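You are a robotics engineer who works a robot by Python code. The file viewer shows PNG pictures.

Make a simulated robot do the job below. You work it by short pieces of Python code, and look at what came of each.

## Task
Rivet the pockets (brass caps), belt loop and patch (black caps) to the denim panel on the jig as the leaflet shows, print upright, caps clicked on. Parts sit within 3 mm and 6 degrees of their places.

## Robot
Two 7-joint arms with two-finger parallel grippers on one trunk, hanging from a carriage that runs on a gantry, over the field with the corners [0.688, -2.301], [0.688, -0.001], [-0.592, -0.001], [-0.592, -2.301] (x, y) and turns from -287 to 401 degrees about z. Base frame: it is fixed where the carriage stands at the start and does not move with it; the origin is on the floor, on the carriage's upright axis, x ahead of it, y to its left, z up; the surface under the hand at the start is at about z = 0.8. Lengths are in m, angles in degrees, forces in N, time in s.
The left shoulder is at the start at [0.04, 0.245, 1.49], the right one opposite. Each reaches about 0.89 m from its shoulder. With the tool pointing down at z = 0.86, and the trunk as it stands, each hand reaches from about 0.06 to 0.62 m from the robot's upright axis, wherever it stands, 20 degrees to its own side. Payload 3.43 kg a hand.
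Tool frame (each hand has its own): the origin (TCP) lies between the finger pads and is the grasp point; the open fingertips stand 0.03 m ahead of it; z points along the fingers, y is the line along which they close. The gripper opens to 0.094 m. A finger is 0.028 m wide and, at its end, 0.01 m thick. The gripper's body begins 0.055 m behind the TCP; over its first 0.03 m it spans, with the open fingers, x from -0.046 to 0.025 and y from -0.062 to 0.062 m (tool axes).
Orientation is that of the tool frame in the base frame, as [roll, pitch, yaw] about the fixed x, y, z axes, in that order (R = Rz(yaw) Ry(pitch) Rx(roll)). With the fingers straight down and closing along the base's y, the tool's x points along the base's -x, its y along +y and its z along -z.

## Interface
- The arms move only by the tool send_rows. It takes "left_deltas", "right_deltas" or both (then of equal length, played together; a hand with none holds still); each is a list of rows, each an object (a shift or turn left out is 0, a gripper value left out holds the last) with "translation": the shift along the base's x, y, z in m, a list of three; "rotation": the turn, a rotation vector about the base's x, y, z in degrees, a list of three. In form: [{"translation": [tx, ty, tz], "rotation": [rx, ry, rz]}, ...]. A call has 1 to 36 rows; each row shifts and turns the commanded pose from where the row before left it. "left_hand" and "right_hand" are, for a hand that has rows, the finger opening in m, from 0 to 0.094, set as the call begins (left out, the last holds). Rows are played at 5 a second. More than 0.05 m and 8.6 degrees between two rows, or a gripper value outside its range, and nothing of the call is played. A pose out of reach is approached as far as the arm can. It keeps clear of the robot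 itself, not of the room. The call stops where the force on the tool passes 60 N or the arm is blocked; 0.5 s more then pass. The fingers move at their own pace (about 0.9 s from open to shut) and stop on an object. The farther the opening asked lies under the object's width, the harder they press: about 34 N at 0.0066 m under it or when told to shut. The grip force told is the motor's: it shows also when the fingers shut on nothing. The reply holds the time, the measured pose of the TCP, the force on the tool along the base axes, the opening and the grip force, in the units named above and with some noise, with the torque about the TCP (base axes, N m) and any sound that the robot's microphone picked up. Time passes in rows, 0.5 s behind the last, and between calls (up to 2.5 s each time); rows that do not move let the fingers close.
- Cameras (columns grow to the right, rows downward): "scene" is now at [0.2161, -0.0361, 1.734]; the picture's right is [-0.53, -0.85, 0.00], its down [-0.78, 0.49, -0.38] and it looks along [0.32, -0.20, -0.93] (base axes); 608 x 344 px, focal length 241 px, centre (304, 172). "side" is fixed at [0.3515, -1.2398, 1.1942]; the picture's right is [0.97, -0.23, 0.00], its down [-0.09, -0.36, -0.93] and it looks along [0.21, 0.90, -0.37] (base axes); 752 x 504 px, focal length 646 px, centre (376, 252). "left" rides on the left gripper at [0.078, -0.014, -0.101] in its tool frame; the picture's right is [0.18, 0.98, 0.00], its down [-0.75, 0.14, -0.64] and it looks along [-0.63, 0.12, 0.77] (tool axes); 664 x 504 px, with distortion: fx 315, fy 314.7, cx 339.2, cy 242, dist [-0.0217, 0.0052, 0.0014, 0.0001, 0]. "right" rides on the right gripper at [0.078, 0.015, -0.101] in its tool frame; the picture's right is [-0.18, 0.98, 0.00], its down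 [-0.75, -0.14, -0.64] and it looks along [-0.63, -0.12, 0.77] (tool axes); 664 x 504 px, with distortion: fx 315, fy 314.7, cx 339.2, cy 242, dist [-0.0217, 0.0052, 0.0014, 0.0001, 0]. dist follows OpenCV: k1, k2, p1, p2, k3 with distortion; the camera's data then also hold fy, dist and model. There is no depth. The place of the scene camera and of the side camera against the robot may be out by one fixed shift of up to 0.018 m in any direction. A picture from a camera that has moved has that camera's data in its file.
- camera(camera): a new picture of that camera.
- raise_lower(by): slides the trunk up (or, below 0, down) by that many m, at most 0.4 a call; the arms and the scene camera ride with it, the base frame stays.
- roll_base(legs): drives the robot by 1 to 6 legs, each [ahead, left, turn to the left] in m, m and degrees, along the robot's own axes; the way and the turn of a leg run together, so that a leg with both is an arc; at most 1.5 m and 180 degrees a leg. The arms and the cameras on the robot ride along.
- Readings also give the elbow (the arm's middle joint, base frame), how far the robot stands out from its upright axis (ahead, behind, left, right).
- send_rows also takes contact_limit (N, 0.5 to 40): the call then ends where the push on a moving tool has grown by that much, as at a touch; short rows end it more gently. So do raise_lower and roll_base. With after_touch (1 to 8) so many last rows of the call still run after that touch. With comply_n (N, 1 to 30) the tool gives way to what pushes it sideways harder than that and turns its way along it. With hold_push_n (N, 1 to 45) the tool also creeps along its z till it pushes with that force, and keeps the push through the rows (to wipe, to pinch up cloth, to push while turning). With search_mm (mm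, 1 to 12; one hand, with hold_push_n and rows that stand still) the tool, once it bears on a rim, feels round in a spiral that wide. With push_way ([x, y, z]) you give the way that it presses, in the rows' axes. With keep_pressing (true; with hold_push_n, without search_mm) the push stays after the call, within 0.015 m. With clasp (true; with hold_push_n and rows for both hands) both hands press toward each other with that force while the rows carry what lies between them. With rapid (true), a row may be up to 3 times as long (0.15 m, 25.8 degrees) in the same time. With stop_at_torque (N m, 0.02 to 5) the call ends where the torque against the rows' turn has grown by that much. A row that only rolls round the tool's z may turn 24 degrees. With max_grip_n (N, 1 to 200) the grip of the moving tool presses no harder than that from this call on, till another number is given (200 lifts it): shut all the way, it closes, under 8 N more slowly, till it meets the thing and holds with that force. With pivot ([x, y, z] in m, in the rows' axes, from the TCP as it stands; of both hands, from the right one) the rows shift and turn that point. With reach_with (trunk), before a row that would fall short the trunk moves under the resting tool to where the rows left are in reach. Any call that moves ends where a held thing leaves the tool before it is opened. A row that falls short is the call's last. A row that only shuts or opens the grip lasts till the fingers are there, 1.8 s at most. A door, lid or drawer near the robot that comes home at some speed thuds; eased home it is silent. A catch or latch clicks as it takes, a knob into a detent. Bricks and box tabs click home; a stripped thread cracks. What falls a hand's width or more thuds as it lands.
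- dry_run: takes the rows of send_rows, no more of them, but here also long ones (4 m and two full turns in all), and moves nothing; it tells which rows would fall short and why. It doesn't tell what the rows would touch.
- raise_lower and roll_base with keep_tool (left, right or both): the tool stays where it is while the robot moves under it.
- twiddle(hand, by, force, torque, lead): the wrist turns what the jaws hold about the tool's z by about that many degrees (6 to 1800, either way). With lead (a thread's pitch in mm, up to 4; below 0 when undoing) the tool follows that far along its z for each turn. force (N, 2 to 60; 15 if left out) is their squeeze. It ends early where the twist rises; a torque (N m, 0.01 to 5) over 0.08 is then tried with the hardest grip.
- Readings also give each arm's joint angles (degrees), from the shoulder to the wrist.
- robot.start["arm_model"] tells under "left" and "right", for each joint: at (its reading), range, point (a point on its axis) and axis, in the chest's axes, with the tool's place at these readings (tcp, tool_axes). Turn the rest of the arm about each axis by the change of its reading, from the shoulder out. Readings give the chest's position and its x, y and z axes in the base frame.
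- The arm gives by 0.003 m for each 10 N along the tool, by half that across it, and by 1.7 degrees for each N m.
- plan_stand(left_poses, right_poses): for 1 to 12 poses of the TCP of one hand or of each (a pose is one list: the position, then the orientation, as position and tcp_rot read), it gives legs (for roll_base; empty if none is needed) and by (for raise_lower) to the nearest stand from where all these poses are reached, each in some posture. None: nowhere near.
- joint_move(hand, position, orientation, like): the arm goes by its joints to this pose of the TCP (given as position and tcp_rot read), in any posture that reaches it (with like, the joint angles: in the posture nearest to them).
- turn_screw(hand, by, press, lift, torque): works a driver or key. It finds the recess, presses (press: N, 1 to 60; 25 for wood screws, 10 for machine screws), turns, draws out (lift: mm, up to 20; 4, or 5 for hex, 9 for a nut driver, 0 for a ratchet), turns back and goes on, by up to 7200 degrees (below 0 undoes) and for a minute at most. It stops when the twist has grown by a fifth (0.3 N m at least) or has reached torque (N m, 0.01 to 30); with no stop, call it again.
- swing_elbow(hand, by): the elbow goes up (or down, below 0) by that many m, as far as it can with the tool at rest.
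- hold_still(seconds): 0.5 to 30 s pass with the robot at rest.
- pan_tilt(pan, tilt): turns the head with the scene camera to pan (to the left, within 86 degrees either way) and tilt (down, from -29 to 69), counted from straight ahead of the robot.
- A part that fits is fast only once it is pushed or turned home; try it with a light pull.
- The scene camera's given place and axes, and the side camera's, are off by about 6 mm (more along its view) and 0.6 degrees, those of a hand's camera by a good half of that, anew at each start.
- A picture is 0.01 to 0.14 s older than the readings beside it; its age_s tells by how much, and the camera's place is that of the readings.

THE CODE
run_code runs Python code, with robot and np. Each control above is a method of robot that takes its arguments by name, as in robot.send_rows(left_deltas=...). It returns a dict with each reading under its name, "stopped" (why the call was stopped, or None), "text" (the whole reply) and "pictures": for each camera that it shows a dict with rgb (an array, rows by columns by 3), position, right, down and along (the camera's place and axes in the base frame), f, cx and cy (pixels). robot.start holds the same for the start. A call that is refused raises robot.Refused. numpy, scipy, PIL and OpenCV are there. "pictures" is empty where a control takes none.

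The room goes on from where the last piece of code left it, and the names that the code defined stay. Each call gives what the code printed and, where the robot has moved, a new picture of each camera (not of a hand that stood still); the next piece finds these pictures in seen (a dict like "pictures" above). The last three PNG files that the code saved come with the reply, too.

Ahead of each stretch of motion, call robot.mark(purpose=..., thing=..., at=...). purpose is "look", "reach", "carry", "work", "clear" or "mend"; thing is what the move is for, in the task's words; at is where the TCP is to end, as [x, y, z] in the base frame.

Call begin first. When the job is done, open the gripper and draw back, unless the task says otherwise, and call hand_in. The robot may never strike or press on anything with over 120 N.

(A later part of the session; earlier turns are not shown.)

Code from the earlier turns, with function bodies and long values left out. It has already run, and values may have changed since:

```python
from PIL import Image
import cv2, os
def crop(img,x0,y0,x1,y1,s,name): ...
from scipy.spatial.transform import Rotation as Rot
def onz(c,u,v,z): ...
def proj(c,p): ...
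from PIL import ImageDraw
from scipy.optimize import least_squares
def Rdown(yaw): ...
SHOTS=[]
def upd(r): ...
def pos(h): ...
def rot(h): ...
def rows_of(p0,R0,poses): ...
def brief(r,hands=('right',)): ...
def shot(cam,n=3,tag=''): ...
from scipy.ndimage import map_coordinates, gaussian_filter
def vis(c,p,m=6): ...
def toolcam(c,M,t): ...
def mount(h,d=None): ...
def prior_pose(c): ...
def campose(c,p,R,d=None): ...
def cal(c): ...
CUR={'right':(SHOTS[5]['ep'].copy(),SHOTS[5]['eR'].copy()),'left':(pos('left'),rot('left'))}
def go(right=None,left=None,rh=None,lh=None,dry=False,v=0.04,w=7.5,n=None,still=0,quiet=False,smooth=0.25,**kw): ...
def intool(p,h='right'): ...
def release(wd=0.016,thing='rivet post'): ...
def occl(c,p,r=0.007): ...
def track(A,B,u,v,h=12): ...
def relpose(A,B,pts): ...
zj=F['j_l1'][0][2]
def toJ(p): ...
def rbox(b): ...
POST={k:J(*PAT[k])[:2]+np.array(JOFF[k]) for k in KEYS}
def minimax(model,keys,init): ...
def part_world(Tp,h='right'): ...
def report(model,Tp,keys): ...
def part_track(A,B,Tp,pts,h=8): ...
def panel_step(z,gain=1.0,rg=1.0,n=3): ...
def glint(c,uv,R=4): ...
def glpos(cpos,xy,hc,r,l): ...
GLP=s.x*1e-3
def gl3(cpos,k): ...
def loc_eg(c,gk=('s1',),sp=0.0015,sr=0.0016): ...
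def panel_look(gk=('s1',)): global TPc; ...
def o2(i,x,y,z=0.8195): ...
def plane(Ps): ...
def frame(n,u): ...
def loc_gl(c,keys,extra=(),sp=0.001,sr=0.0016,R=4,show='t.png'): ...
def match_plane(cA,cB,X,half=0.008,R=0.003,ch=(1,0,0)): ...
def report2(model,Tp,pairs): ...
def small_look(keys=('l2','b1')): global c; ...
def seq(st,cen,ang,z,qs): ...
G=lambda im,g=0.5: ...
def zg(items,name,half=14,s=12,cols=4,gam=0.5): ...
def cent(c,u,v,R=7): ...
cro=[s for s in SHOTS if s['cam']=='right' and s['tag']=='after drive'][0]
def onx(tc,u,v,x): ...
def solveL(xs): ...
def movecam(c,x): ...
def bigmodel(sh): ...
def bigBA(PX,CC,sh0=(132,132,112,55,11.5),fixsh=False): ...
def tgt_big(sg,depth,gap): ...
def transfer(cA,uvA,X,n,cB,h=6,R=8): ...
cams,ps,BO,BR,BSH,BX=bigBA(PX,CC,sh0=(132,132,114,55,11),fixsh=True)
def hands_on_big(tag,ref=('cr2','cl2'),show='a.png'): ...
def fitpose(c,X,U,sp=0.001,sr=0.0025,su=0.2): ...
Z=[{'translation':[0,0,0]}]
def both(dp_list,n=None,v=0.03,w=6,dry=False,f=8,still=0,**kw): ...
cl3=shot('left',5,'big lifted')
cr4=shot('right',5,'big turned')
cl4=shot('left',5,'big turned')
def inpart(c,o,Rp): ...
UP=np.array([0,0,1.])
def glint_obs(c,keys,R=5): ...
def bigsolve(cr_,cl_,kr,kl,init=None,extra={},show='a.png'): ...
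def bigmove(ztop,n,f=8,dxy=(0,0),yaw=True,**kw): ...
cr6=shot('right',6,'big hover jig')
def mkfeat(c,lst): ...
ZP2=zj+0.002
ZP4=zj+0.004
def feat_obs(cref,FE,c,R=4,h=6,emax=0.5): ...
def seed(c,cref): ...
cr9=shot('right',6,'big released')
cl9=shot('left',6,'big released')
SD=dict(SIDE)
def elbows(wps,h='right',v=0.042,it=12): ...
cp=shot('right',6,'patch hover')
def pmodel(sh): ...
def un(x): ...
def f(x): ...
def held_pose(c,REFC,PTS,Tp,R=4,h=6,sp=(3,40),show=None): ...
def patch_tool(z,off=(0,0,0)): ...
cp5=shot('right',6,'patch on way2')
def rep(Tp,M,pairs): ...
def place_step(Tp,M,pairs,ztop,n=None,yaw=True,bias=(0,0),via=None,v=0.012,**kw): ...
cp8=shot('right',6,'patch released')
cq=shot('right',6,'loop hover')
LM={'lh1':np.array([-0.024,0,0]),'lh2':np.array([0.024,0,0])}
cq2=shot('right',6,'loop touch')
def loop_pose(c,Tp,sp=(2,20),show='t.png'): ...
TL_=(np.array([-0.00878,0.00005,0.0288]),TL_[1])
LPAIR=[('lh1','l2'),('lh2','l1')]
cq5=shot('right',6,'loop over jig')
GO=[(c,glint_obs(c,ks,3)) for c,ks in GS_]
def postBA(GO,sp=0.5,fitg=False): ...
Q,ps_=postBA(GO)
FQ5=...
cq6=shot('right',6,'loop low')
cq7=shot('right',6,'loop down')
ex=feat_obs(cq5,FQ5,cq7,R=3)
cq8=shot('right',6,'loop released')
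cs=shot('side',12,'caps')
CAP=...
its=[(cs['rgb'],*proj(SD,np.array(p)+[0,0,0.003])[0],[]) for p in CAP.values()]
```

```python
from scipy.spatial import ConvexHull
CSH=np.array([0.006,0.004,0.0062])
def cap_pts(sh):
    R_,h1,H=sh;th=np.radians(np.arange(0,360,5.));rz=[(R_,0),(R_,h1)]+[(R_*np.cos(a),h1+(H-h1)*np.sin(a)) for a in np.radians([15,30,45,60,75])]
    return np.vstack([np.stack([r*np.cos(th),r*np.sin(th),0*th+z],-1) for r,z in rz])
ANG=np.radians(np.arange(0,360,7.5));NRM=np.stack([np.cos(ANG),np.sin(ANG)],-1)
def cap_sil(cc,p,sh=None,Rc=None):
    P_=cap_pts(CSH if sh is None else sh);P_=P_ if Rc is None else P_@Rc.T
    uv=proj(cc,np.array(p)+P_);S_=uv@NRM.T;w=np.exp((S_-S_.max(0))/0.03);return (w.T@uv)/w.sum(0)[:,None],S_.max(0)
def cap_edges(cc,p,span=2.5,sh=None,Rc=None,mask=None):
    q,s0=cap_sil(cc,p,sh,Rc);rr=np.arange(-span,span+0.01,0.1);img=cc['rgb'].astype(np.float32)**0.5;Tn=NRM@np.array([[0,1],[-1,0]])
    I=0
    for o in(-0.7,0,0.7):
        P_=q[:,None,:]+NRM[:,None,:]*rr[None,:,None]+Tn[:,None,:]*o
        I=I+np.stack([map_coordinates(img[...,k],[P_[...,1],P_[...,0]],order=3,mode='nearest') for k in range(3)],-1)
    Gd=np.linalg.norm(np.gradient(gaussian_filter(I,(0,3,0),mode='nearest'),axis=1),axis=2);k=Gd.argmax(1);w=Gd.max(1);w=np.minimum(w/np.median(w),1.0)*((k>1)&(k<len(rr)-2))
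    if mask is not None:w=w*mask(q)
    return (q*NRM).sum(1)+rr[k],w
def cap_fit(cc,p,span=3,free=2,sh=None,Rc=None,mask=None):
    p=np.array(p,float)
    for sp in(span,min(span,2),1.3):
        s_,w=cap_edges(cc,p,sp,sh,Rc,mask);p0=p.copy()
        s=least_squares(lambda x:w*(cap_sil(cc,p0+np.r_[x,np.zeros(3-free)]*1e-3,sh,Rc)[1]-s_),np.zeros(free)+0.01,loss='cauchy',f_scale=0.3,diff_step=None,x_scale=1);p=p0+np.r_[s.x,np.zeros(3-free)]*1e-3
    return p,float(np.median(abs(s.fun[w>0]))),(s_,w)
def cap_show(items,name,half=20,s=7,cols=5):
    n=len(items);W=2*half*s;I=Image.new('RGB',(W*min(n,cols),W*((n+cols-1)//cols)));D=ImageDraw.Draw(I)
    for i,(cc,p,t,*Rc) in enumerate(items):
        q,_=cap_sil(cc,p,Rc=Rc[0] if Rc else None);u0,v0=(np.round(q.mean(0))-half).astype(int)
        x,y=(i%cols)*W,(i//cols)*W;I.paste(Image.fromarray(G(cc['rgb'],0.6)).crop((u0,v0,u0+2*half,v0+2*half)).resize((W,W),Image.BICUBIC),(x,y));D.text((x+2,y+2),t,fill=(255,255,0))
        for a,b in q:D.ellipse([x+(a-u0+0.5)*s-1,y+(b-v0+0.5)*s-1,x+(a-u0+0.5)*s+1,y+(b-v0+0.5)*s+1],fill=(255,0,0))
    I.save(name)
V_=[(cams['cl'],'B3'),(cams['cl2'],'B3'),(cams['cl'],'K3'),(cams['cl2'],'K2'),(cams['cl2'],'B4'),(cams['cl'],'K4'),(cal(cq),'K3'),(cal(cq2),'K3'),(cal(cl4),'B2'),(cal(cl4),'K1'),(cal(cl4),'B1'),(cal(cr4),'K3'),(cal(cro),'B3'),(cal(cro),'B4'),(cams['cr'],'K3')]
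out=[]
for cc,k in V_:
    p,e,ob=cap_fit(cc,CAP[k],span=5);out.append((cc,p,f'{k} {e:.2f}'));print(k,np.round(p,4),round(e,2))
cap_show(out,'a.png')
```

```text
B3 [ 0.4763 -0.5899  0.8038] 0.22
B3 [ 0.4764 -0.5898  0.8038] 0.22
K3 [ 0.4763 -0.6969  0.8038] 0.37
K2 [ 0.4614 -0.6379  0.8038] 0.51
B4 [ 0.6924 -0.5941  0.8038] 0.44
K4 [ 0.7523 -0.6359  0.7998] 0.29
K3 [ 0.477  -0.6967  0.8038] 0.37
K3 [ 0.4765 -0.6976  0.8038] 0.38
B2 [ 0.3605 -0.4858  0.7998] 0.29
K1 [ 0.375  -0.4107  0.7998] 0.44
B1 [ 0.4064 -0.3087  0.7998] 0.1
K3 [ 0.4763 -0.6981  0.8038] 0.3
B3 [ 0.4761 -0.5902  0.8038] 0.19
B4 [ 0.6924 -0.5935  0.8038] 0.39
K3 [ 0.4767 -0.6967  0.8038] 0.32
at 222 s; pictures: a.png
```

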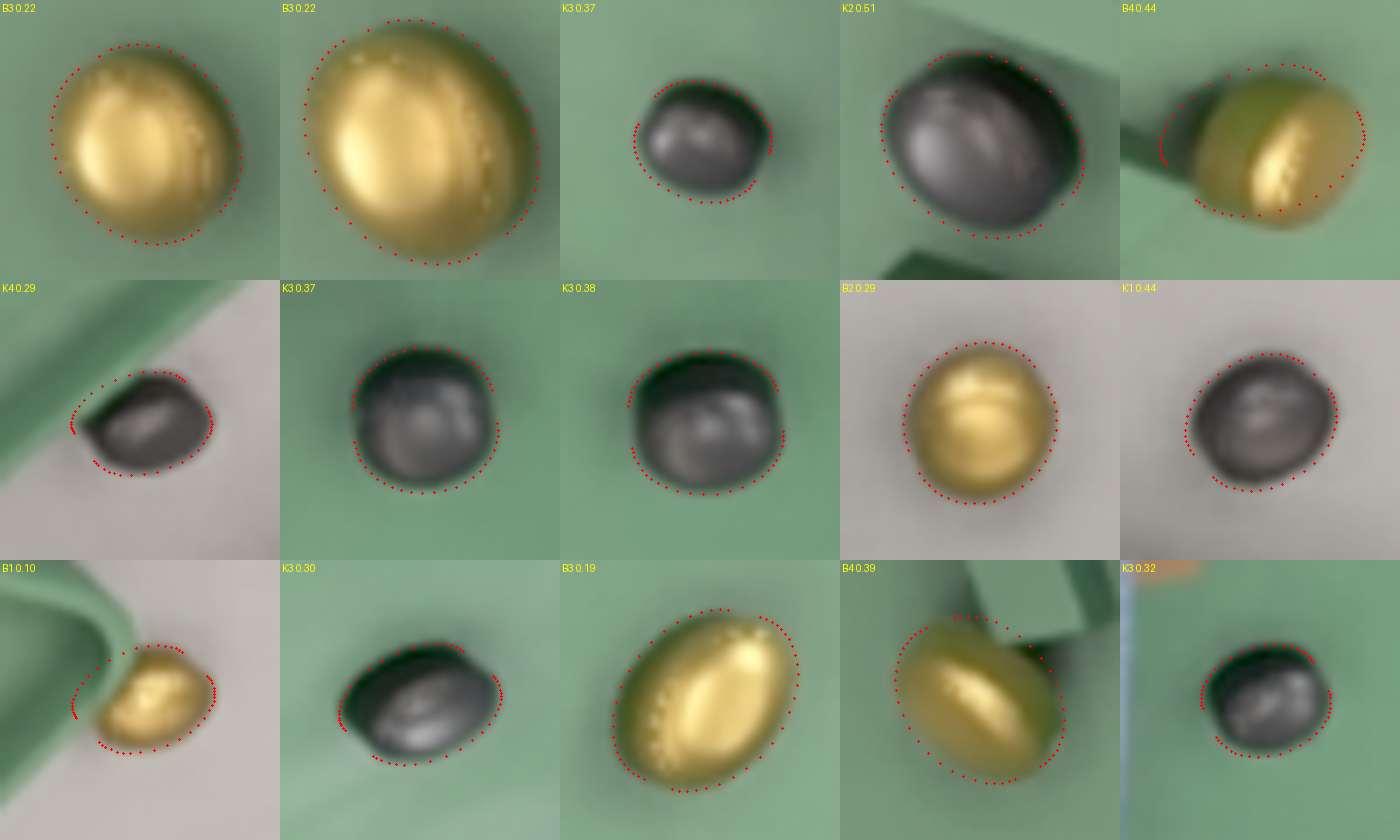

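```python
use=[0,1,2,3,6,7,8,9,11,12,14]
for it in range(2):
    fits=[(V_[i][0],)+cap_fit(V_[i][0],out[i][1],span=2) for i in use]
    def f(x):
        sh=x[:3]*1e-3;return np.concatenate([ob[1]*(cap_sil(cc,p+np.r_[x[3+2*j:5+2*j],0]*1e-3,sh)[1]-ob[0]) for j,(cc,p,e,ob) in enumerate(fits)])
    s=least_squares(f,np.r_[CSH*1e3,np.zeros(2*len(fits))+0.01],loss='cauchy',f_scale=0.3);CSH=s.x[:3]*1e-3;print(np.round(s.x[:3],2),np.median(abs(s.fun)))
B4V=[cams['cl'],cams['cl2'],cal(cro),cal(cl3),cal(cp),SD]
I=Image.new('RGB',(1500,1000))
for i,cc in enumerate(B4V):
    u,v=proj(cc,[0.6924,-0.594,0.807])[0];u,v=int(u),int(v);I.paste(Image.fromarray(G(cc['rgb'],0.6)).crop((u-25,v-25,u+25,v+25)).resize((500,500),Image.BICUBIC),((i%3)*500,(i//3)*500))
I.save('a.png')
L=[]
for i,c in enumerate(SHOTS):
    if c['cam']=='right':
        cc=cal(c);P_=np.array([0.6924,-0.594,0.807]);d=np.linalg.norm(P_-cc['position'])
        if d<0.33 and (P_-cc['position'])@cc['along']>0.05 and vis(cc,P_,15) and not occl(c,P_,0.005):L.append((round(d,3),i,c['tag']))
print(sorted(L))
```

```text
[5.87 3.5  6.01] 0.10769904705254453
[5.85 3.44 6.12] 0.11804259793312921
[(np.float64(0.143), 60, 'at post7'), (np.float64(0.143), 61, 'gripped post7'), (np.float64(0.163), 59, 'over post7'), (np.float64(0.237), 93, 'after drive'), (np.float64(0.304), 130, 'patch at'), (np.float64(0.306), 131, 'patch gripped'), (np.float64(0.321), 129, 'patch hover')]
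at 222 s; pictures: a.png
```

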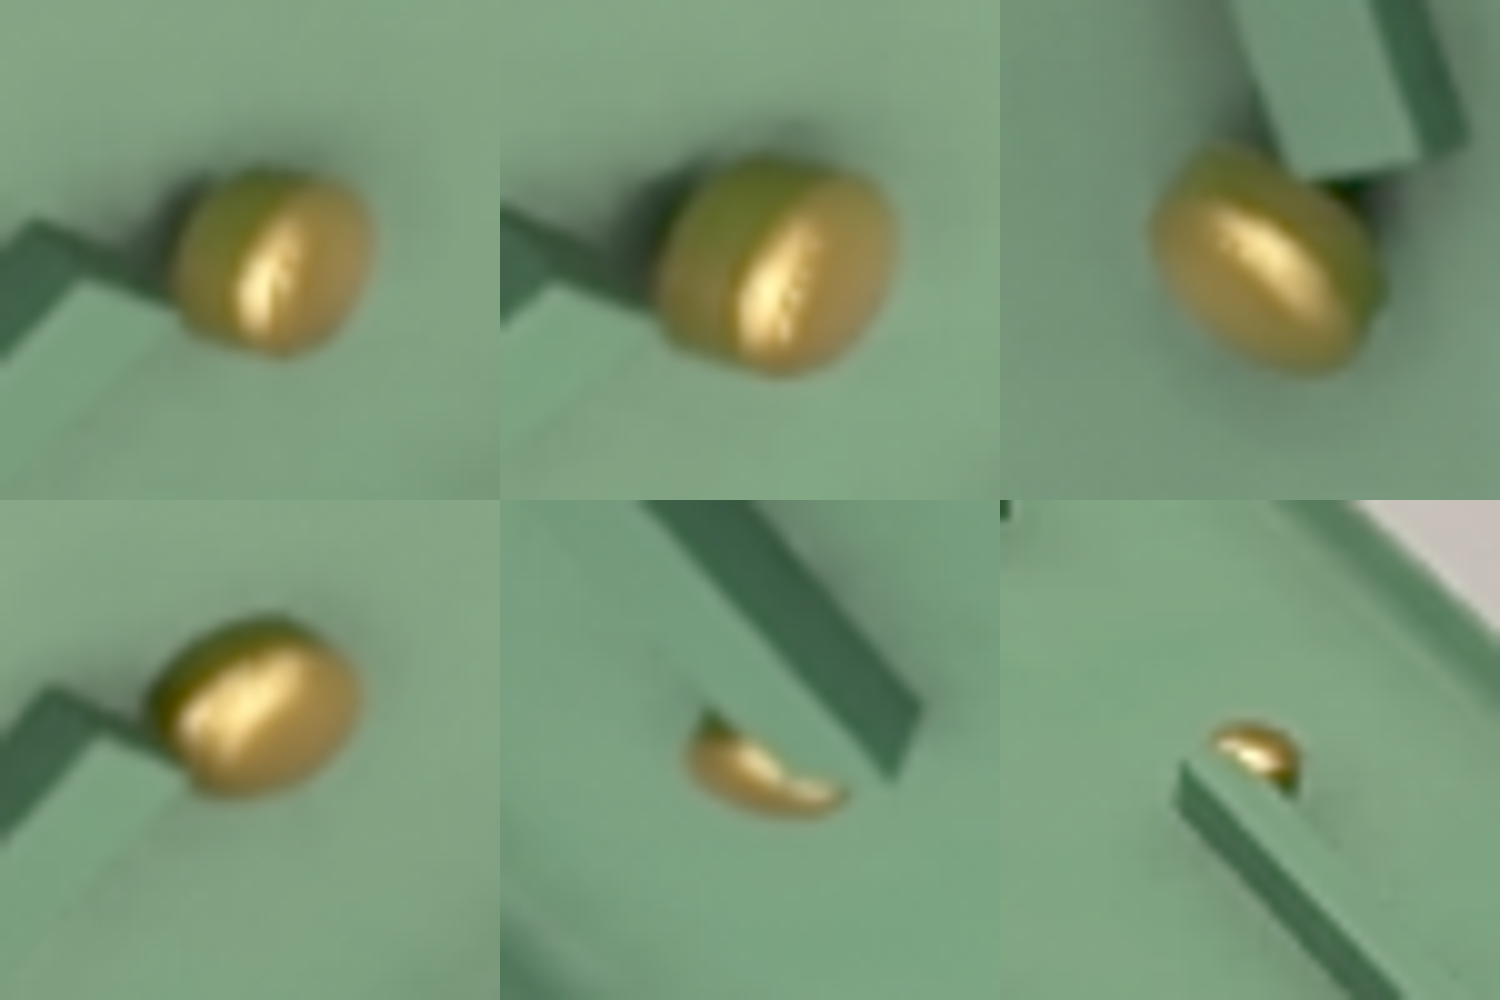

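```python
CAP.update({'B2':(0.3605,-0.4858,0.7998),'B3':(0.4763,-0.5899,0.8038),'K3':(0.4765,-0.6972,0.8038),'K2':(0.4614,-0.6379,0.8038),'K1':(0.375,-0.4107,0.7998),'B1':(0.407,-0.3085,0.7998),'K4':(0.7523,-0.6359,0.7998)})
p,e,_=cap_fit(cal(cl3),CAP['B4']);CAP['B4']=tuple(p);print(p,e)
CAP={k:np.array(v) for k,v in CAP.items()}
TIP=0.031
def cap_reach(k,yaw,hx,rh=None,hover=0.018,clear=0.885,dry=False,R=None,via=None):
    global CK,CR,CHX
    R=Rdown(yaw) if R is None else R;T=CAP[k]-R@[hx,0,TIP+0.001];HV=T+[0,0,hover]
    p0=CUR['right'][0];d=HV-p0;d[2]=0;u=d/np.linalg.norm(d)
    w=[(p0+[0,0,0.016],None),(np.r_[(p0+u*0.02)[:2],clear],None)]+(via or [])+[(np.r_[(HV-u*0.03)[:2],max(clear-0.01,HV[2]+0.012)],R),(HV,R)]
    if dry: go(right=w,v=0.042,dry=True);elbows(w);return
    robot.mark(purpose='reach',thing=('brass' if k[0]=='B' else 'black')+' cap',at=[float(x) for x in T])
    go(right=w,v=0.042,rh=rh,max_grip_n=200);CK,CR,CHX=k,R,hx
    return cap_look()
def cap_look(show='t.png'):
    global CP
    c=shot('right',5,'over '+CK);c['ep'],c['eR']=prior_pose(c);CUR['right']=(c['ep'],c['eR']);cc=cal(c)
    p,e,_=cap_fit(cc,CAP[CK],span=6);p,e,_=cap_fit(cc,p,span=2);CP=p
    print(CK,np.round(p,4),'vs map',np.round((p-CAP[CK])*1e3,1),'fit',round(e,2),'in tool',np.round(intool(p)*1e3,2))
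    if show:cap_show([(cc,p,CK)],show,half=30,s=8)
    return c
cap_reach('B2',95,0.005,dry=True)
c=cap_reach('B2',95,0.005)
```

```text
[ 0.69410658 -0.59250392  0.8038    ] 0.20902621610894728
18 every row is in reach
max elbow x [ 0.523 -0.368  1.211  0.   ] end [ 0.443 -0.683  1.329  0.   ] [  16.   67. -107.  110.   -0.  -42.   18.]
right t 226.1 p [0.359, -0.4809, 0.8495] rot [180.0, -0.1, -85.2] F [0.5, -0.6, 0.0] w 0.0736 g 0.1 q [28.6, 64.1, -122.9, 109.6, 2.2, -42.2, 23.3]
   read-cmd [-1.1 -0.1 -0.3] [-0.1  -0.01 -0.2 ] elbow [0.4714, -0.6677, 1.3271]
B2 [ 0.3617 -0.4853  0.7998] vs map [1.2 0.5 0. ] fit 0.26 in tool [ 4.31 -1.97 49.91]
at 226 s; pictures: scene, right, side, t.png
```

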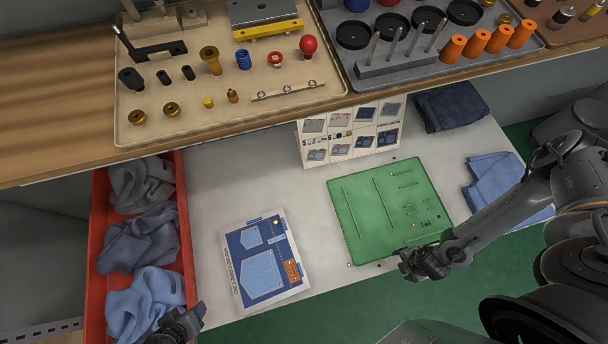

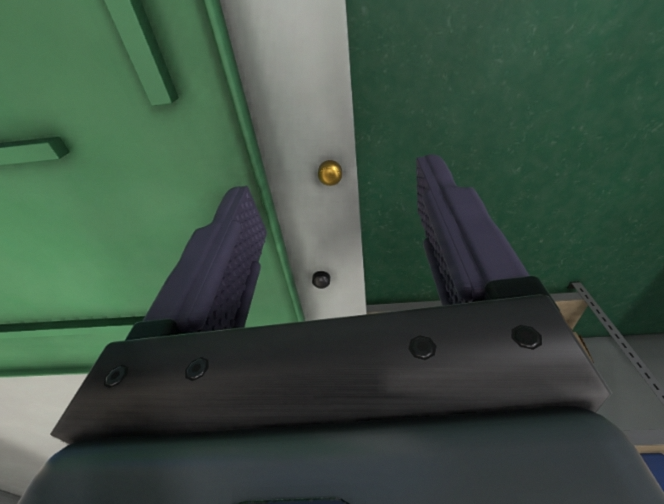

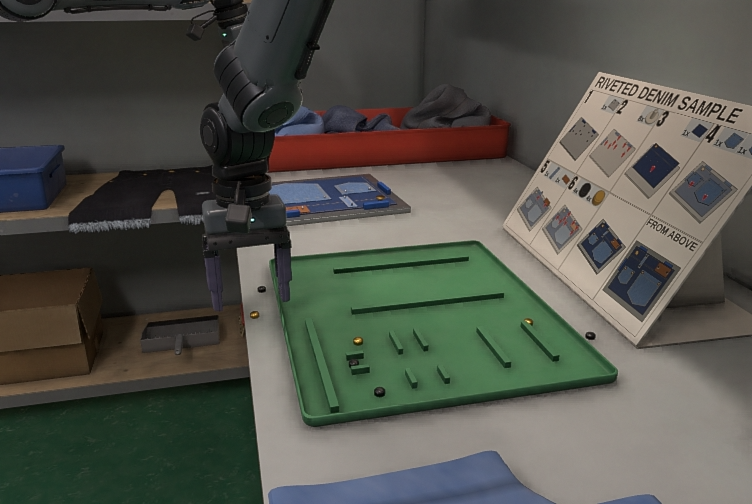

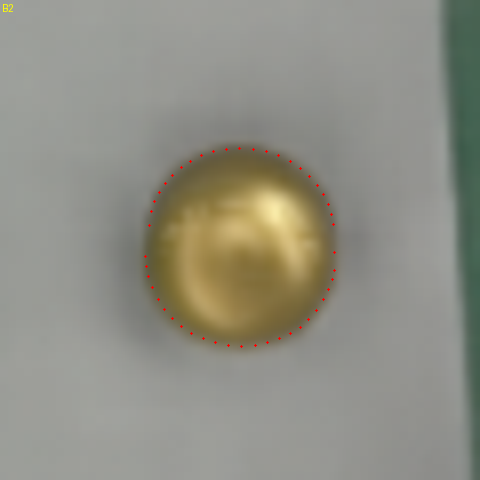

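```python
def cap_down(rh=0.020,slow=0,lift=0.0012,R=None):
    p0,R0=CUR['right'];T=CP-R0@[CHX,0,TIP];dz=p0[2]-T[2]
    zs=[dz-0.001*(i+1) for i in range(slow)];z=zs[-1] if zs else dz
    while z>0.0075: z-=0.0042;zs.append(z)
    zs+=[q for q in(0.0045,0.0028,0.0016,0.0006,-0.0003,-0.0012,-0.0021,-0.003) if q<zs[-1]-0.0008]
    m=max(3,slow);P_=[np.r_[(p0+(T-p0)*min(1,(i+1)/m))[:2],T[2]+z] for i,z in enumerate(zs)]
    rows=rows_of(p0,R0,[(p,R0) for p in P_])+[{'translation':[0,0,lift]}]
    r=upd(robot.send_rows(right_deltas=rows,right_hand=rh,contact_limit=2.5,after_touch=1));brief(r);CUR['right']=(pos('right'),rot('right'));print(len(rows),'rows; read-T',np.round((pos('right')-T)*1e3,1))
def cap_in_tool(c,z,x0=None,show='t.png',free=2,mask=None,Rc=None):
    tc=toolcam(c,*mount('right'));Rc=np.diag([1.,-1,-1]) if Rc is None else Rc
    p,e,_=cap_fit(tc,[CHX if x0 is None else x0,0,z],span=5,Rc=Rc,free=2,mask=mask);p,e,_=cap_fit(tc,p,span=2,Rc=Rc,free=free,mask=mask)
    print('cap in tool',np.round(p*1e3,2),round(e,2))
    if show:cap_show([(tc,p,'',Rc)],show,half=30,s=10)
    return p
cap_down(slow=4)
c=shot('right',5,'at cap');hold=cap_in_tool(c,0.0322)
```

```text
right t 229.5 p [0.3622, -0.4806, 0.8296] rot [-180.0, -0.2, -84.8] F [0.0, 0.5, -0.3] w 0.0201 g 0.1 q [27.3, 61.4, -122.0, 105.5, 1.9, -40.7, 24.1]
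STOPPED stopped in row 15 (right hand): the force on the tool changed by as much as was asked; the commanded pose now lies on the row's line, as far along as the tool got
15 rows; read-T [ 1.  -0.4 -1.2]
cap in tool [ 4.09 -0.13 32.2 ] 0.39
at 230 s; pictures: scene, right, side, t.png
```

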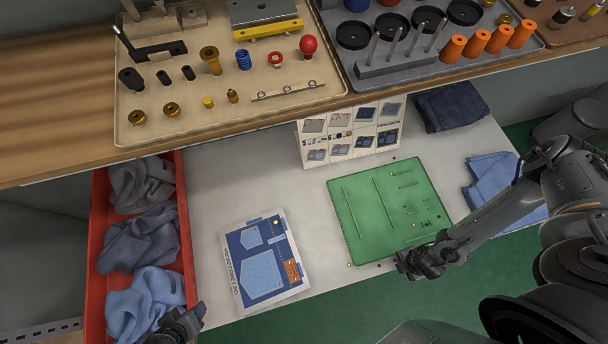

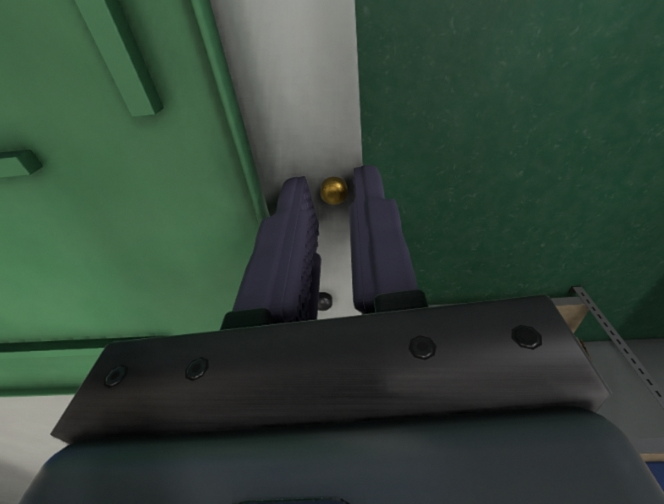

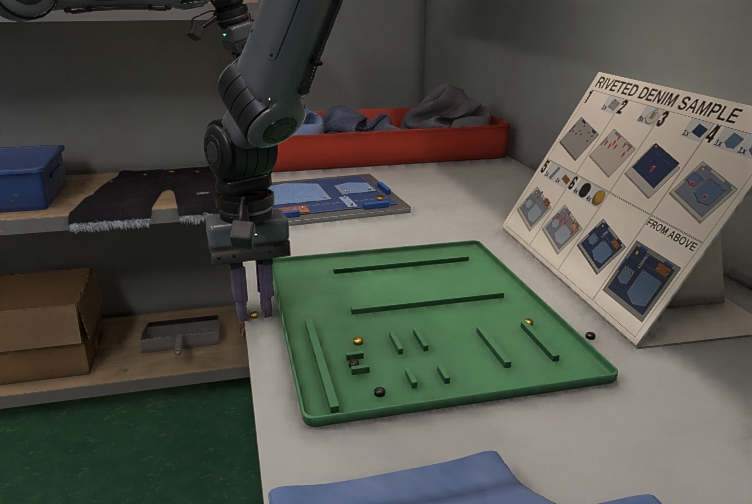

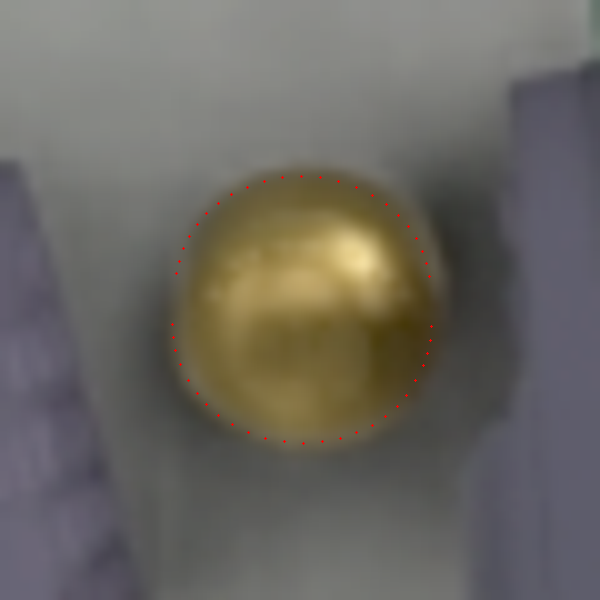

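```python
CSH=np.array([0.00595,0.0035,0.0062])
cA=c
r=upd(robot.send_rows(right_deltas=[{'translation':[0,0,0.0012]}]+Z*3,right_hand=0.0,max_grip_n=22));brief(r);CUR['right']=(pos('right'),rot('right'))
cB=shot('right',6,'cap gripped');cA['ep'],cA['eR']=prior_pose(cA)
x=relpose(cA,cB,[(134,115,0.811),(160,111,0.811),(36,160,0.811),(30,172,0.811),(205,25,0.811),(245,150,0.811),(358,90,0.7998)])
hold=cap_in_tool(cB,TIP+x[2])
```

```text
right t 230.8 p [0.3609, -0.4797, 0.8315] rot [-180.0, -0.2, -84.8] F [-0.1, 0.2, 0.5] w 0.0111 g 16.9 q [27.2, 61.5, -122.1, 105.7, 2.0, -40.9, 24.0]
rel [  1.2    2.84  -1.42   8.27  -4.73 -25.5 ] [ -1.44  -1.22  -1.42  -2.11  -0.03   2.11   0.71   2.45  -0.41   2.83
  -1.48 -11.4    4.21   6.87]
cap in tool [ 5.96  0.15 29.58] 0.18
at 231 s; pictures: scene, right, side, t.png
```

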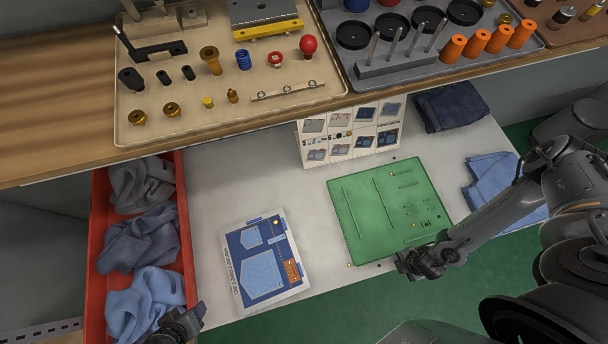

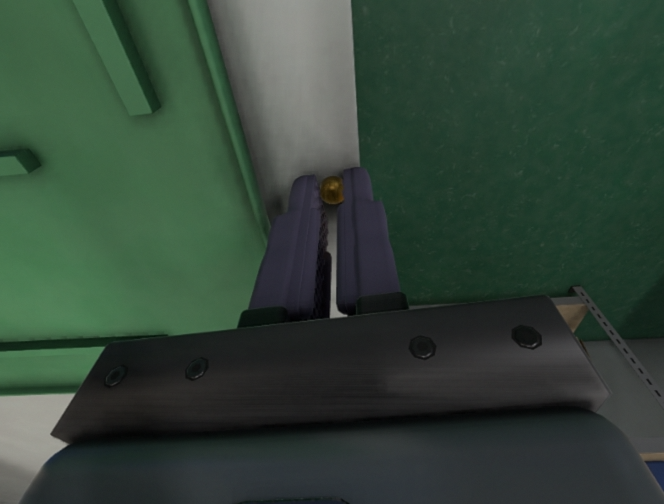

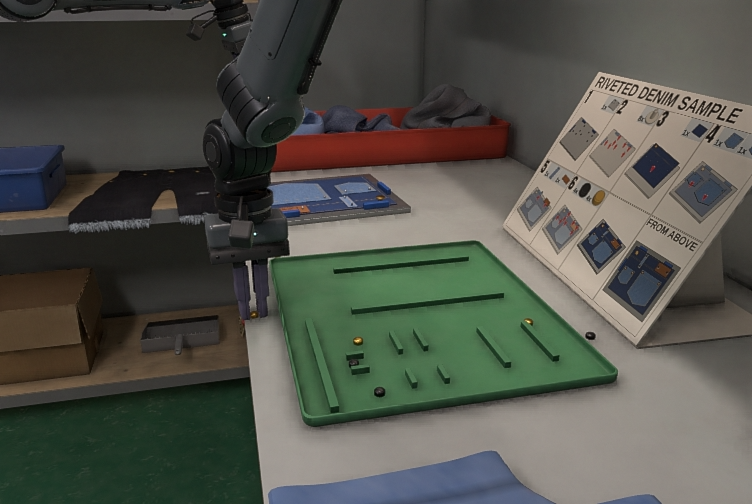

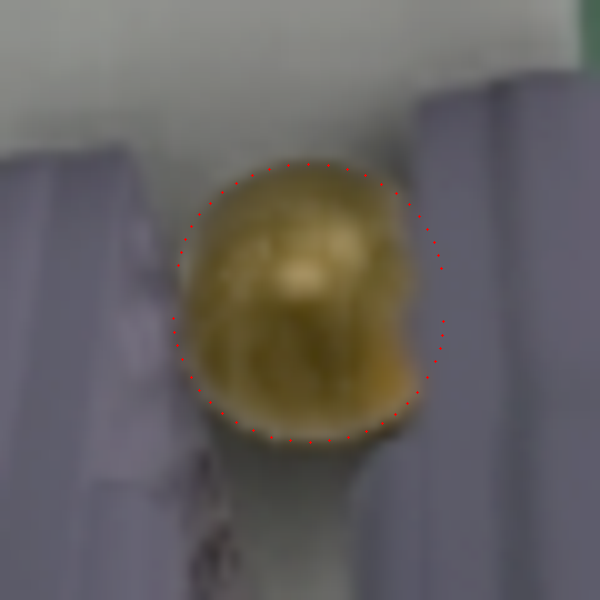

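```python
def rel2(A,B,pts,h=8,R=5):
    if 'ep' not in A:A['ep'],A['eR']=prior_pose(A)
    seed(B,A);cA=cal(A);D=[]
    for u,v,z in pts:
        X=onz(cA,u,v,z);q,e=transfer(cA,(u,v),X,UP,cal(B),h=h,R=R)
        if e<0.4:D.append((X,q))
    X=np.array([d[0] for d in D]);U=np.array([d[1] for d in D]);p0,R0=B['ep'],B['eR']
    s=least_squares(lambda x:np.r_[(proj(campose(B,p0+x[:3]*1e-3,Rot.from_rotvec(x[3:]*1e-3).as_matrix()@R0),X)-U).ravel()/0.08,x[:3]/0.6,x[3:]/0.8],np.zeros(6)+0.01,loss='soft_l1',f_scale=2)
    B['ep']=p0+s.x[:3]*1e-3;B['eR']=Rot.from_rotvec(s.x[3:]*1e-3).as_matrix()@R0;CUR[B['cam']]=(B['ep'].copy(),B['eR'].copy())
    print('moved',np.round((B['ep']-A['ep'])*1e3,2),'n',len(D),'rms',round(np.std(s.fun[:-6])*0.08,2),'sd',np.round(np.sqrt(np.diag(np.linalg.inv(s.jac.T@s.jac)))[:3],2));return B['ep']-A['ep']
x=rel2(cA,cB,[(134,115,0.811),(160,111,0.811),(38,163,0.807),(28,170,0.811),(165,336,0.811)])
def fmask(tc,hx=None):
    # leave out the parts of the outline that lie against the fingers
    def m(q):
        c0=q.mean(0);d=q-c0;a=np.abs(d[:,0]*0.985-d[:,1]*0.17)/np.linalg.norm(d,axis=1);return (a<0.6)*1.0
    return m
def held_cap(c,z,show='t.png'):
    tc=toolcam(c,*mount('right'));Rc=np.diag([1.,-1,-1]);p=np.array([CHX,0.0,z])
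    for sp in(5,2,1.3):
        s_,w=cap_edges(tc,p,sp,None,Rc,fmask(tc));p0=p.copy()
        s=least_squares(lambda x:w*(cap_sil(tc,p0+[x[0]*1e-3,0,0],None,Rc)[1]-s_),[0.01],loss='cauchy',f_scale=0.4);p=p0+[s.x[0]*1e-3,0,0]
    print('held cap',np.round(p*1e3,2),np.round(s.fun[w>0],1).tolist())
    if show:cap_show([(tc,p,'',Rc)],show,half=30,s=10)
    return p
HOLD=held_cap(cB,TIP+x[2])
```

```text
moved [-0.67  0.61 -0.14] n 5 rms 1.31 sd [0.12 0.07 0.29]
held cap [ 5.24  0.   30.86] [-0.3, -0.4, -0.4, -0.3, -0.4, -0.2, -0.1, -0.2, -0.4, -0.2, -0.1, -0.2, -0.2, -0.2, -0.3, -0.6, -0.5, -0.6, -0.3, -0.1]
at 231 s; pictures: t.png
```

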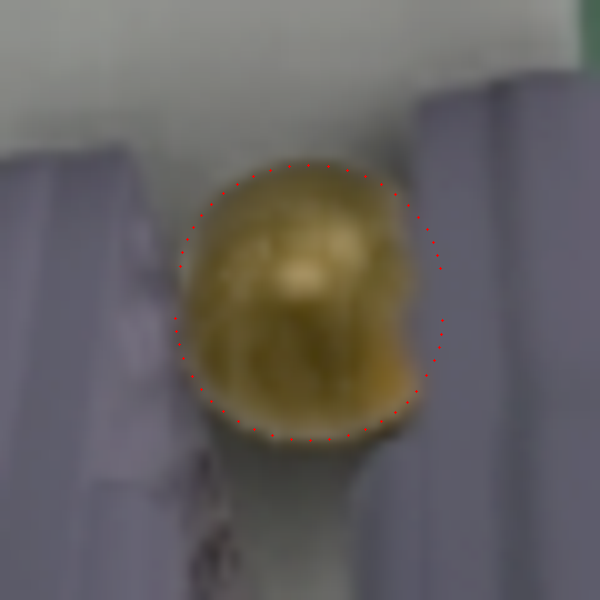

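```python
pts=[(134,115,0.811),(160,111,0.811),(38,163,0.807),(28,170,0.811),(165,336,0.811)]
for u,v,z in pts: print((u,v),track(cA,cB,u,v,h=8))
zg([(c_['rgb'],u,v) for c_ in(cA,cB) for u,v,z in pts],'a.png',half=14,s=9,cols=5)
x=rel2(cA,cB,pts[:4]);print(cB['tcp']-cA['tcp'],cB['position']-cA['position'])
```

```text
(134, 115) (array([-2.39563977, -1.08745629]), np.float64(0.20574617378404148))
(160, 111) (array([-2.52924144, -1.07989602]), np.float64(0.14492024816168653))
(38, 163) (array([-1.51334949, -1.12719161]), np.float64(0.1262814300098292))
(28, 170) (array([-1.58724209, -1.12820689]), np.float64(0.07633376615656148))
(165, 336) (array([ 6.61900807, -0.56367707]), np.float64(0.2032048001287639))
moved [-1.14  0.31  0.72] n 4 rms 0.04 sd [0.09 0.06 0.17]
[-0.0013  0.0009  0.0019] [-0.002  -0.0003 -0.0006]
at 231 s; pictures: a.png
```

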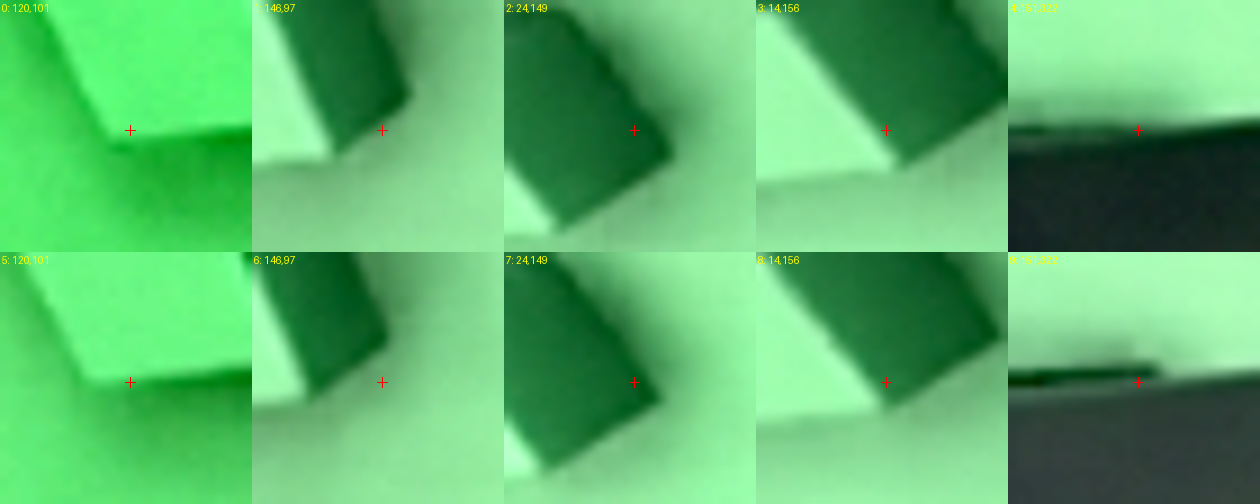

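```python
HOLD=held_cap(cB,0.0318,show=None)
CAPPED=set()
def cap_carry(k,yaw=None,R=None,hover=0.022,clear=0.885,dry=False,via=None,v=0.042):
    global PK
    R=Rdown(yaw) if R is None else R;T=np.r_[POST[k],zj+0.004]-R@HOLD;HV=T+[0,0,hover-0.004+0.001]
    p0=CUR['right'][0];d=HV-p0;d[2]=0;u=d/np.linalg.norm(d)
    w=[(p0+[0,0,0.016],None),(np.r_[(p0+u*0.02)[:2],clear-0.005],None)]+(via or [])+[(np.r_[(HV-u*0.03)[:2],max(clear-0.005,HV[2]+0.012)],R),(HV,R)]
    if dry: go(right=w,v=v,dry=True);elbows(w);return
    robot.mark(purpose='carry',thing=('brass' if CK[0]=='B' else 'black')+' cap',at=[float(x) for x in T]);PK=k
    go(right=w,v=v)
cap_carry('b2',95,dry=True);cap_carry('b2',95)
c=shot('right',6,'over b2');Image.fromarray(c['rgb']).resize((1328,1008),Image.BICUBIC).save('a.png')
cc=cal(c);print({k:np.round(proj(cc,gl3(cc['position'],k))[0],1).tolist() for k in POST})
```

```text
held cap [ 4.72  0.   31.8 ] [-0.2, -0.4, -0.4, -0.4, -0.5, -0.3, -0.2, -0.3, -0.6, -0.5, -0.3, -0.4, -0.4, -0.3, -0.3, -0.6, -0.5, -0.6, -0.2, -0.0]
15 every row is in reach
max elbow x [ 0.476 -0.623  1.272  0.   ] end [ 0.451 -0.357  1.174  0.   ] [ 22.   3. -77.  75. -62. -65.  56.]
right t 234.1 p [0.4142, -0.0545, 0.8642] rot [180.0, 0.2, -84.7] F [0.4, 0.0, 0.1] w 0.011 g 19.8 q [28.3, 2.5, -86.1, 75.0, -63.6, -58.0, 65.9]
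   read-cmd [-0.7 -2.2 -2. ] [0.2  0.02 0.3 ] elbow [0.4792, -0.3432, 1.188]
{'s1': [13.0, 266.8], 's2': [81.6, 256.1], 'l1': [-30.7, 106.2], 'l2': [52.9, 199.6], 'b1': [131.1, 210.4], 'b2': [332.3, 176.3], 'p1': [176.2, 87.2], 'p2': [308.1, 58.9]}
at 234 s; pictures: scene, right, side, a.png
```

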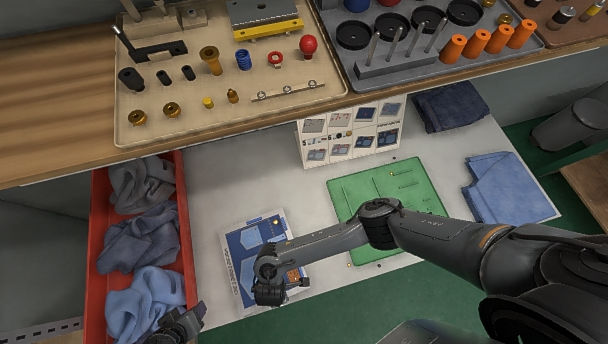

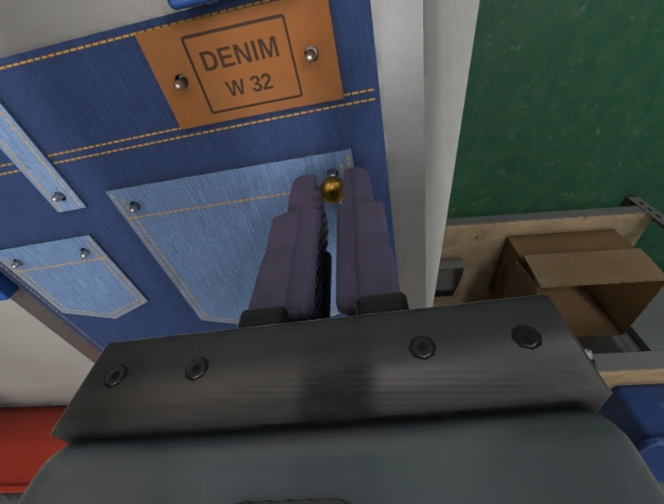

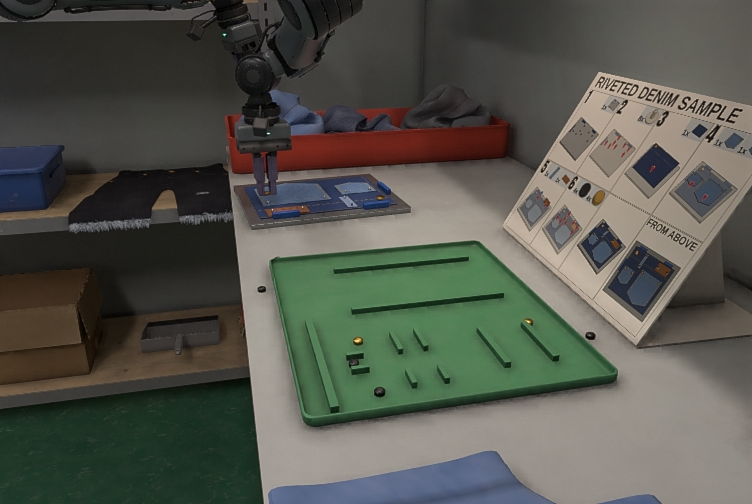

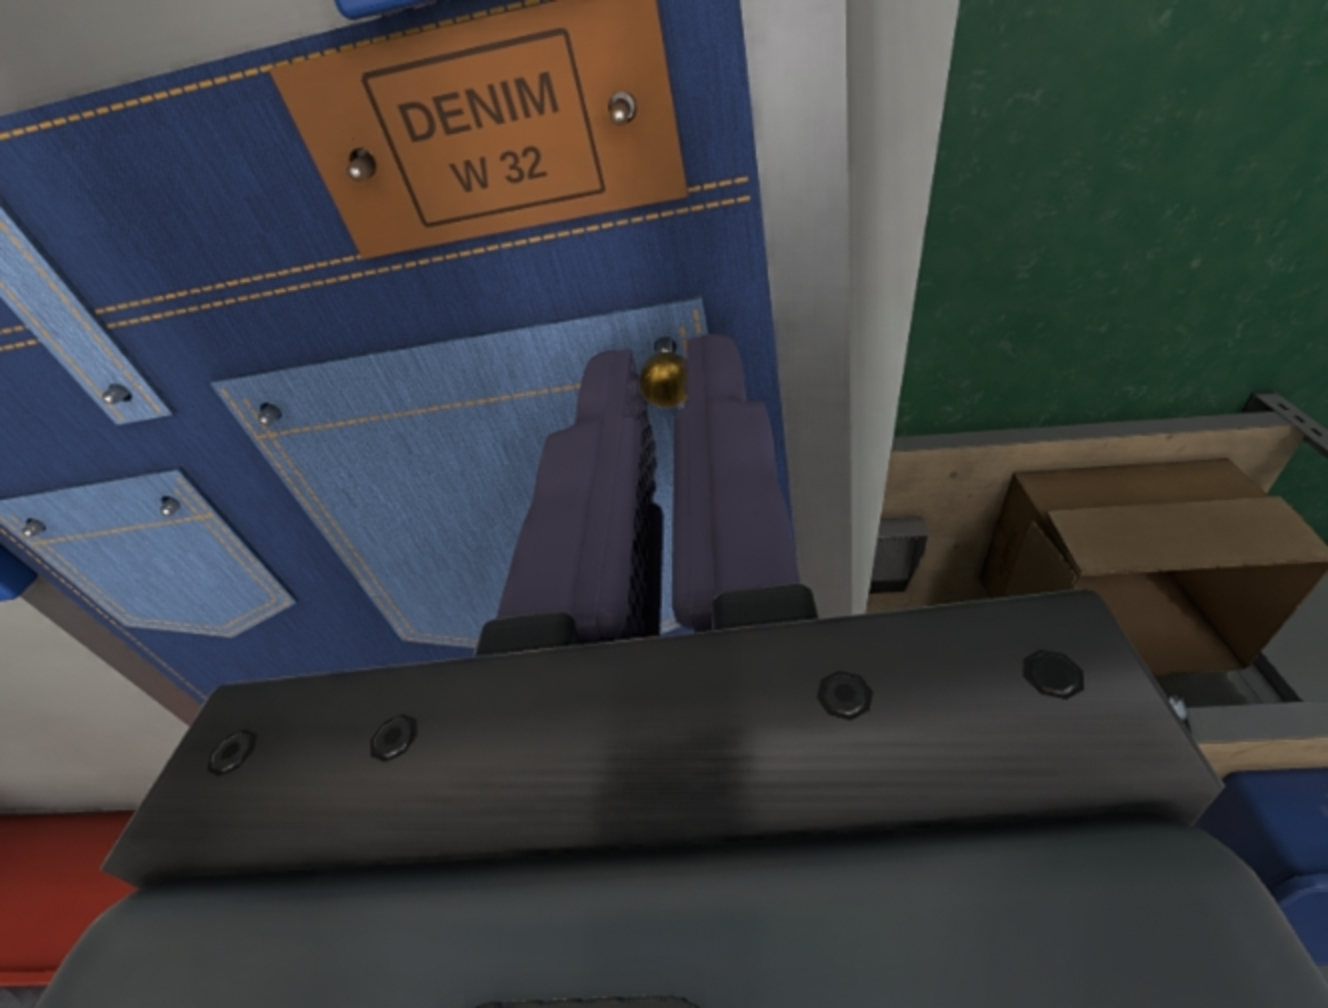

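```python
cb2=c;seed(cq8,cq7);cb2['ep'],cb2['eR']=prior_pose(cb2)
GS_=[(cr6,['s2','b1']),(cr9,['s2','b1']),(cl9,['b2']),(cp5,['b1','l2','s2']),(cp8,['p1','p2','b1']),(cq8,['l1','l2','b1']),(cb2,['s1','s2','l2','b1','p1','p2','b2'])]
GO=[(c_,glint_obs(c_,ks,3)) for c_,ks in GS_]
zg([(c_['rgb'],*uv) for c_,g in GO[4:] for k,uv in g],'a.png',half=9,s=11,cols=7)
Q,ps_=postBA(GO,sp=0.3)
```

```text
{'s1': [0.02, 0.03], 's2': [-0.07, 0.12], 'l1': [0.14, 0.1], 'l2': [0.0, 0.11], 'b1': [-0.01, 0.17], 'b2': [0.34, -0.17], 'p1': [-0.15, -0.22], 'p2': [-0.19, -0.16]} dz -5.162443616825055e-05 cost 9.116823654843792
big hover jig [-0.4 -0.  -0.1  0.   0.   0. ] {'s2': [0.0, 0.0], 'b1': [-0.0, -0.0]}
big released [-0.6  0.9 -0.7  0.3 -0.2  0.1] {'s2': [0.0, 0.1], 'b1': [-0.0, -0.1]}
big released [ 0.5 -0.4  0.5 -0.1 -0.1  0. ] {'b2': [-0.0, 0.0]}
patch on way2 [-0.  -0.2 -0.3 -0.   0.3 -0.3] {'b1': [0.1, 0.1], 'l2': [-0.1, -0.1], 's2': [0.0, 0.0]}
patch released [ 0.4 -0.1 -0.1  0.6 -0.6 -2.3] {'p1': [0.2, -0.2], 'p2': [-0.0, -0.0], 'b1': [-0.2, 0.3]}
loop released [-0.6 -0.3  0.4  0.1 -0.1  0.1] {'l1': [-0.0, -0.0], 'l2': [0.1, 0.1], 'b1': [-0.1, -0.1]}
over b2 [ 0.3  0.3  0.4 -0.2  0.8 -0.3] {'s1': [0.0, -0.0], 's2': [-0.2, 0.1], 'l2': [0.0, -0.1], 'b1': [0.4, 0.0], 'p1': [-0.2, -0.1], 'p2': [-0.1, 0.1], 'b2': [0.1, 0.1]}
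at 234 s; pictures: a.png
```

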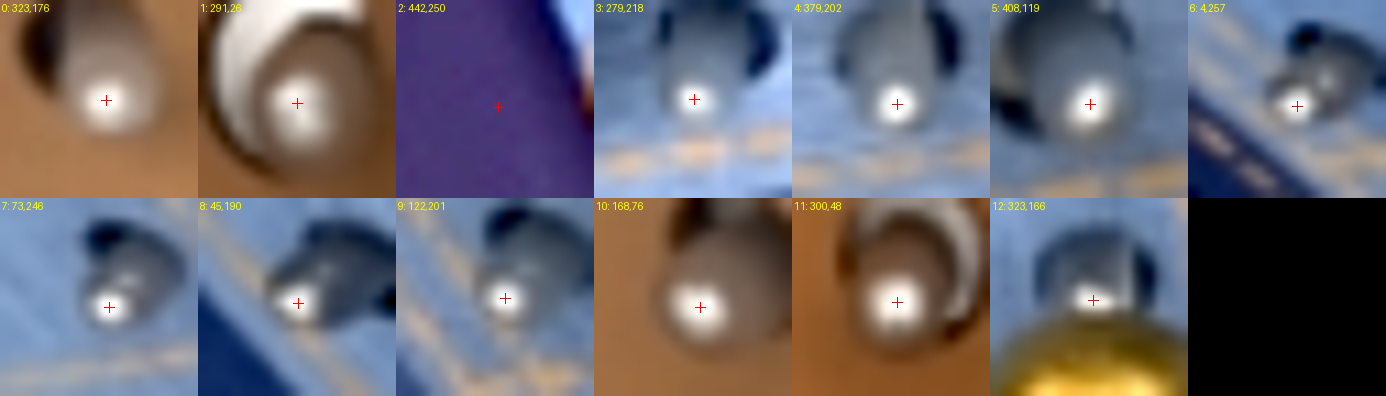

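```python
GO[4]=(cp8,GO[4][1][:2]);GO[6][1][-1]=('b2',GO[6][1][-1][1]+[0,0.5])
Q,ps_=postBA(GO,sp=0.3);POST.update(Q)
for (c_,g),p_ in zip(GO,ps_):c_['ep'],c_['eR']=p_
CUR['right']=ps_[-1]
from matplotlib.path import Path as MPath
POLY4=[[(2,76),(74,76),(74,138),(38,152),(2,138)],[(-158,51),(-26,51),(-26,165),(-92,189),(-158,165)],[(-158,-9),(-82,-9),(-82,29),(-158,29)],[(-9,-9),(9,-9),(9,57),(-9,57)]]
def jig_z(p):
    a,b=toJ(p)[:2]*1e3
    if min(np.linalg.norm(p[:2]-q) for q in POST.values())<0.0095:return None
    for poly in POLY4:
        d=cv2.pointPolygonTest(np.array(poly,np.float32),(float(a),float(b)),True)
        if d>2.0:return ZP4
        if d>-5:return None
    if -168<a<80 and -10<b<190 and np.hypot(a-60,b-9)>18:return ZP2
    return None
def autofeat(c,n=40):
    cc=cal(c);g=cv2.GaussianBlur(c['rgb'][...,0].astype(np.float32),(0,0),0.8);out=[]
    for u,v in cv2.goodFeaturesToTrack(g,600,0.003,9,blockSize=7)[:,0]:
        if not(12<u<652 and 12<v<340):continue
        X=onz(cc,u,v,ZP4);z=jig_z(X)
        if z is None:continue
        X=onz(cc,u,v,z)
        if occl(c,X,0.006) or np.linalg.norm(X-cc['position'])>0.3:continue
        if np.hypot(u-331,v-190)<28:continue
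        out.append((X,cc,(float(u),float(v))))
        if len(out)>=n:break
    return out
MAPF=autofeat(cb2);print(len(MAPF))
I=Image.fromarray(cb2['rgb']).resize((1328,1008),Image.BICUBIC);D_=ImageDraw.Draw(I)
for X,cc,(u,v) in MAPF:D_.ellipse([2*u-3,2*v-3,2*u+5,2*v+5],outline=(255,0,0))
I.save('a.png')
def cap_err():
    p,R=CUR['right'];w=p+R@HOLD;e=w[:2]-POST[PK];print('cap-post',np.round(e*1e3,2),'rim over jig',round((w[2]-zj)*1e3,2),'tilt',np.round(np.degrees(-R[:2,2]),2));return e,w[2]-zj
HOLD=held_cap(cb2,0.0318,show=None);cap_err()
```

```text
{'s1': [0.07, -0.03], 's2': [-0.05, 0.04], 'l1': [0.13, 0.1], 'l2': [-0.0, 0.05], 'b1': [0.05, 0.08], 'b2': [0.35, 0.04], 'p1': [-0.27, -0.18], 'p2': [-0.25, -0.14]} dz 2.155440612725982e-05 cost 5.394746491571587
big hover jig [-0.4 -0.1 -0.1  0.  -0.   0.2] {'s2': [-0.0, 0.0], 'b1': [0.0, -0.0]}
big released [-0.6  0.8 -0.7  0.3 -0.2  0.2] {'s2': [-0.0, 0.1], 'b1': [-0.0, -0.1]}
big released [ 0.6 -0.2  0.5 -0.1 -0.1  0.1] {'b2': [-0.0, 0.0]}
patch on way2 [ 0.1 -0.2 -0.3  0.   0.3 -0.2] {'b1': [0.0, 0.1], 'l2': [-0.1, -0.1], 's2': [0.0, 0.0]}
patch released [ 0.3  0.  -0.2 -0.   0.   0.2] {'p1': [0.0, -0.0], 'p2': [-0.0, 0.0]}
loop released [-0.4 -0.3  0.3  0.1 -0.1  0.2] {'l1': [-0.0, -0.0], 'l2': [0.1, 0.1], 'b1': [-0.1, -0.0]}
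over b2 [ 0.3  0.4  0.4 -0.   0.1 -1. ] {'s1': [0.0, -0.0], 's2': [-0.2, 0.0], 'l2': [0.0, -0.1], 'b1': [0.2, -0.0], 'p1': [-0.1, 0.1], 'p2': [-0.0, 0.1], 'b2': [0.1, -0.0]}
Traceback (most recent call last):
  File "code165", line 5, in <module>
    from matplotlib.path import Path as MPath
ModuleNotFoundError: No module named 'matplotlib'
at 234 s; pictures: none, as the robot has not moved
```

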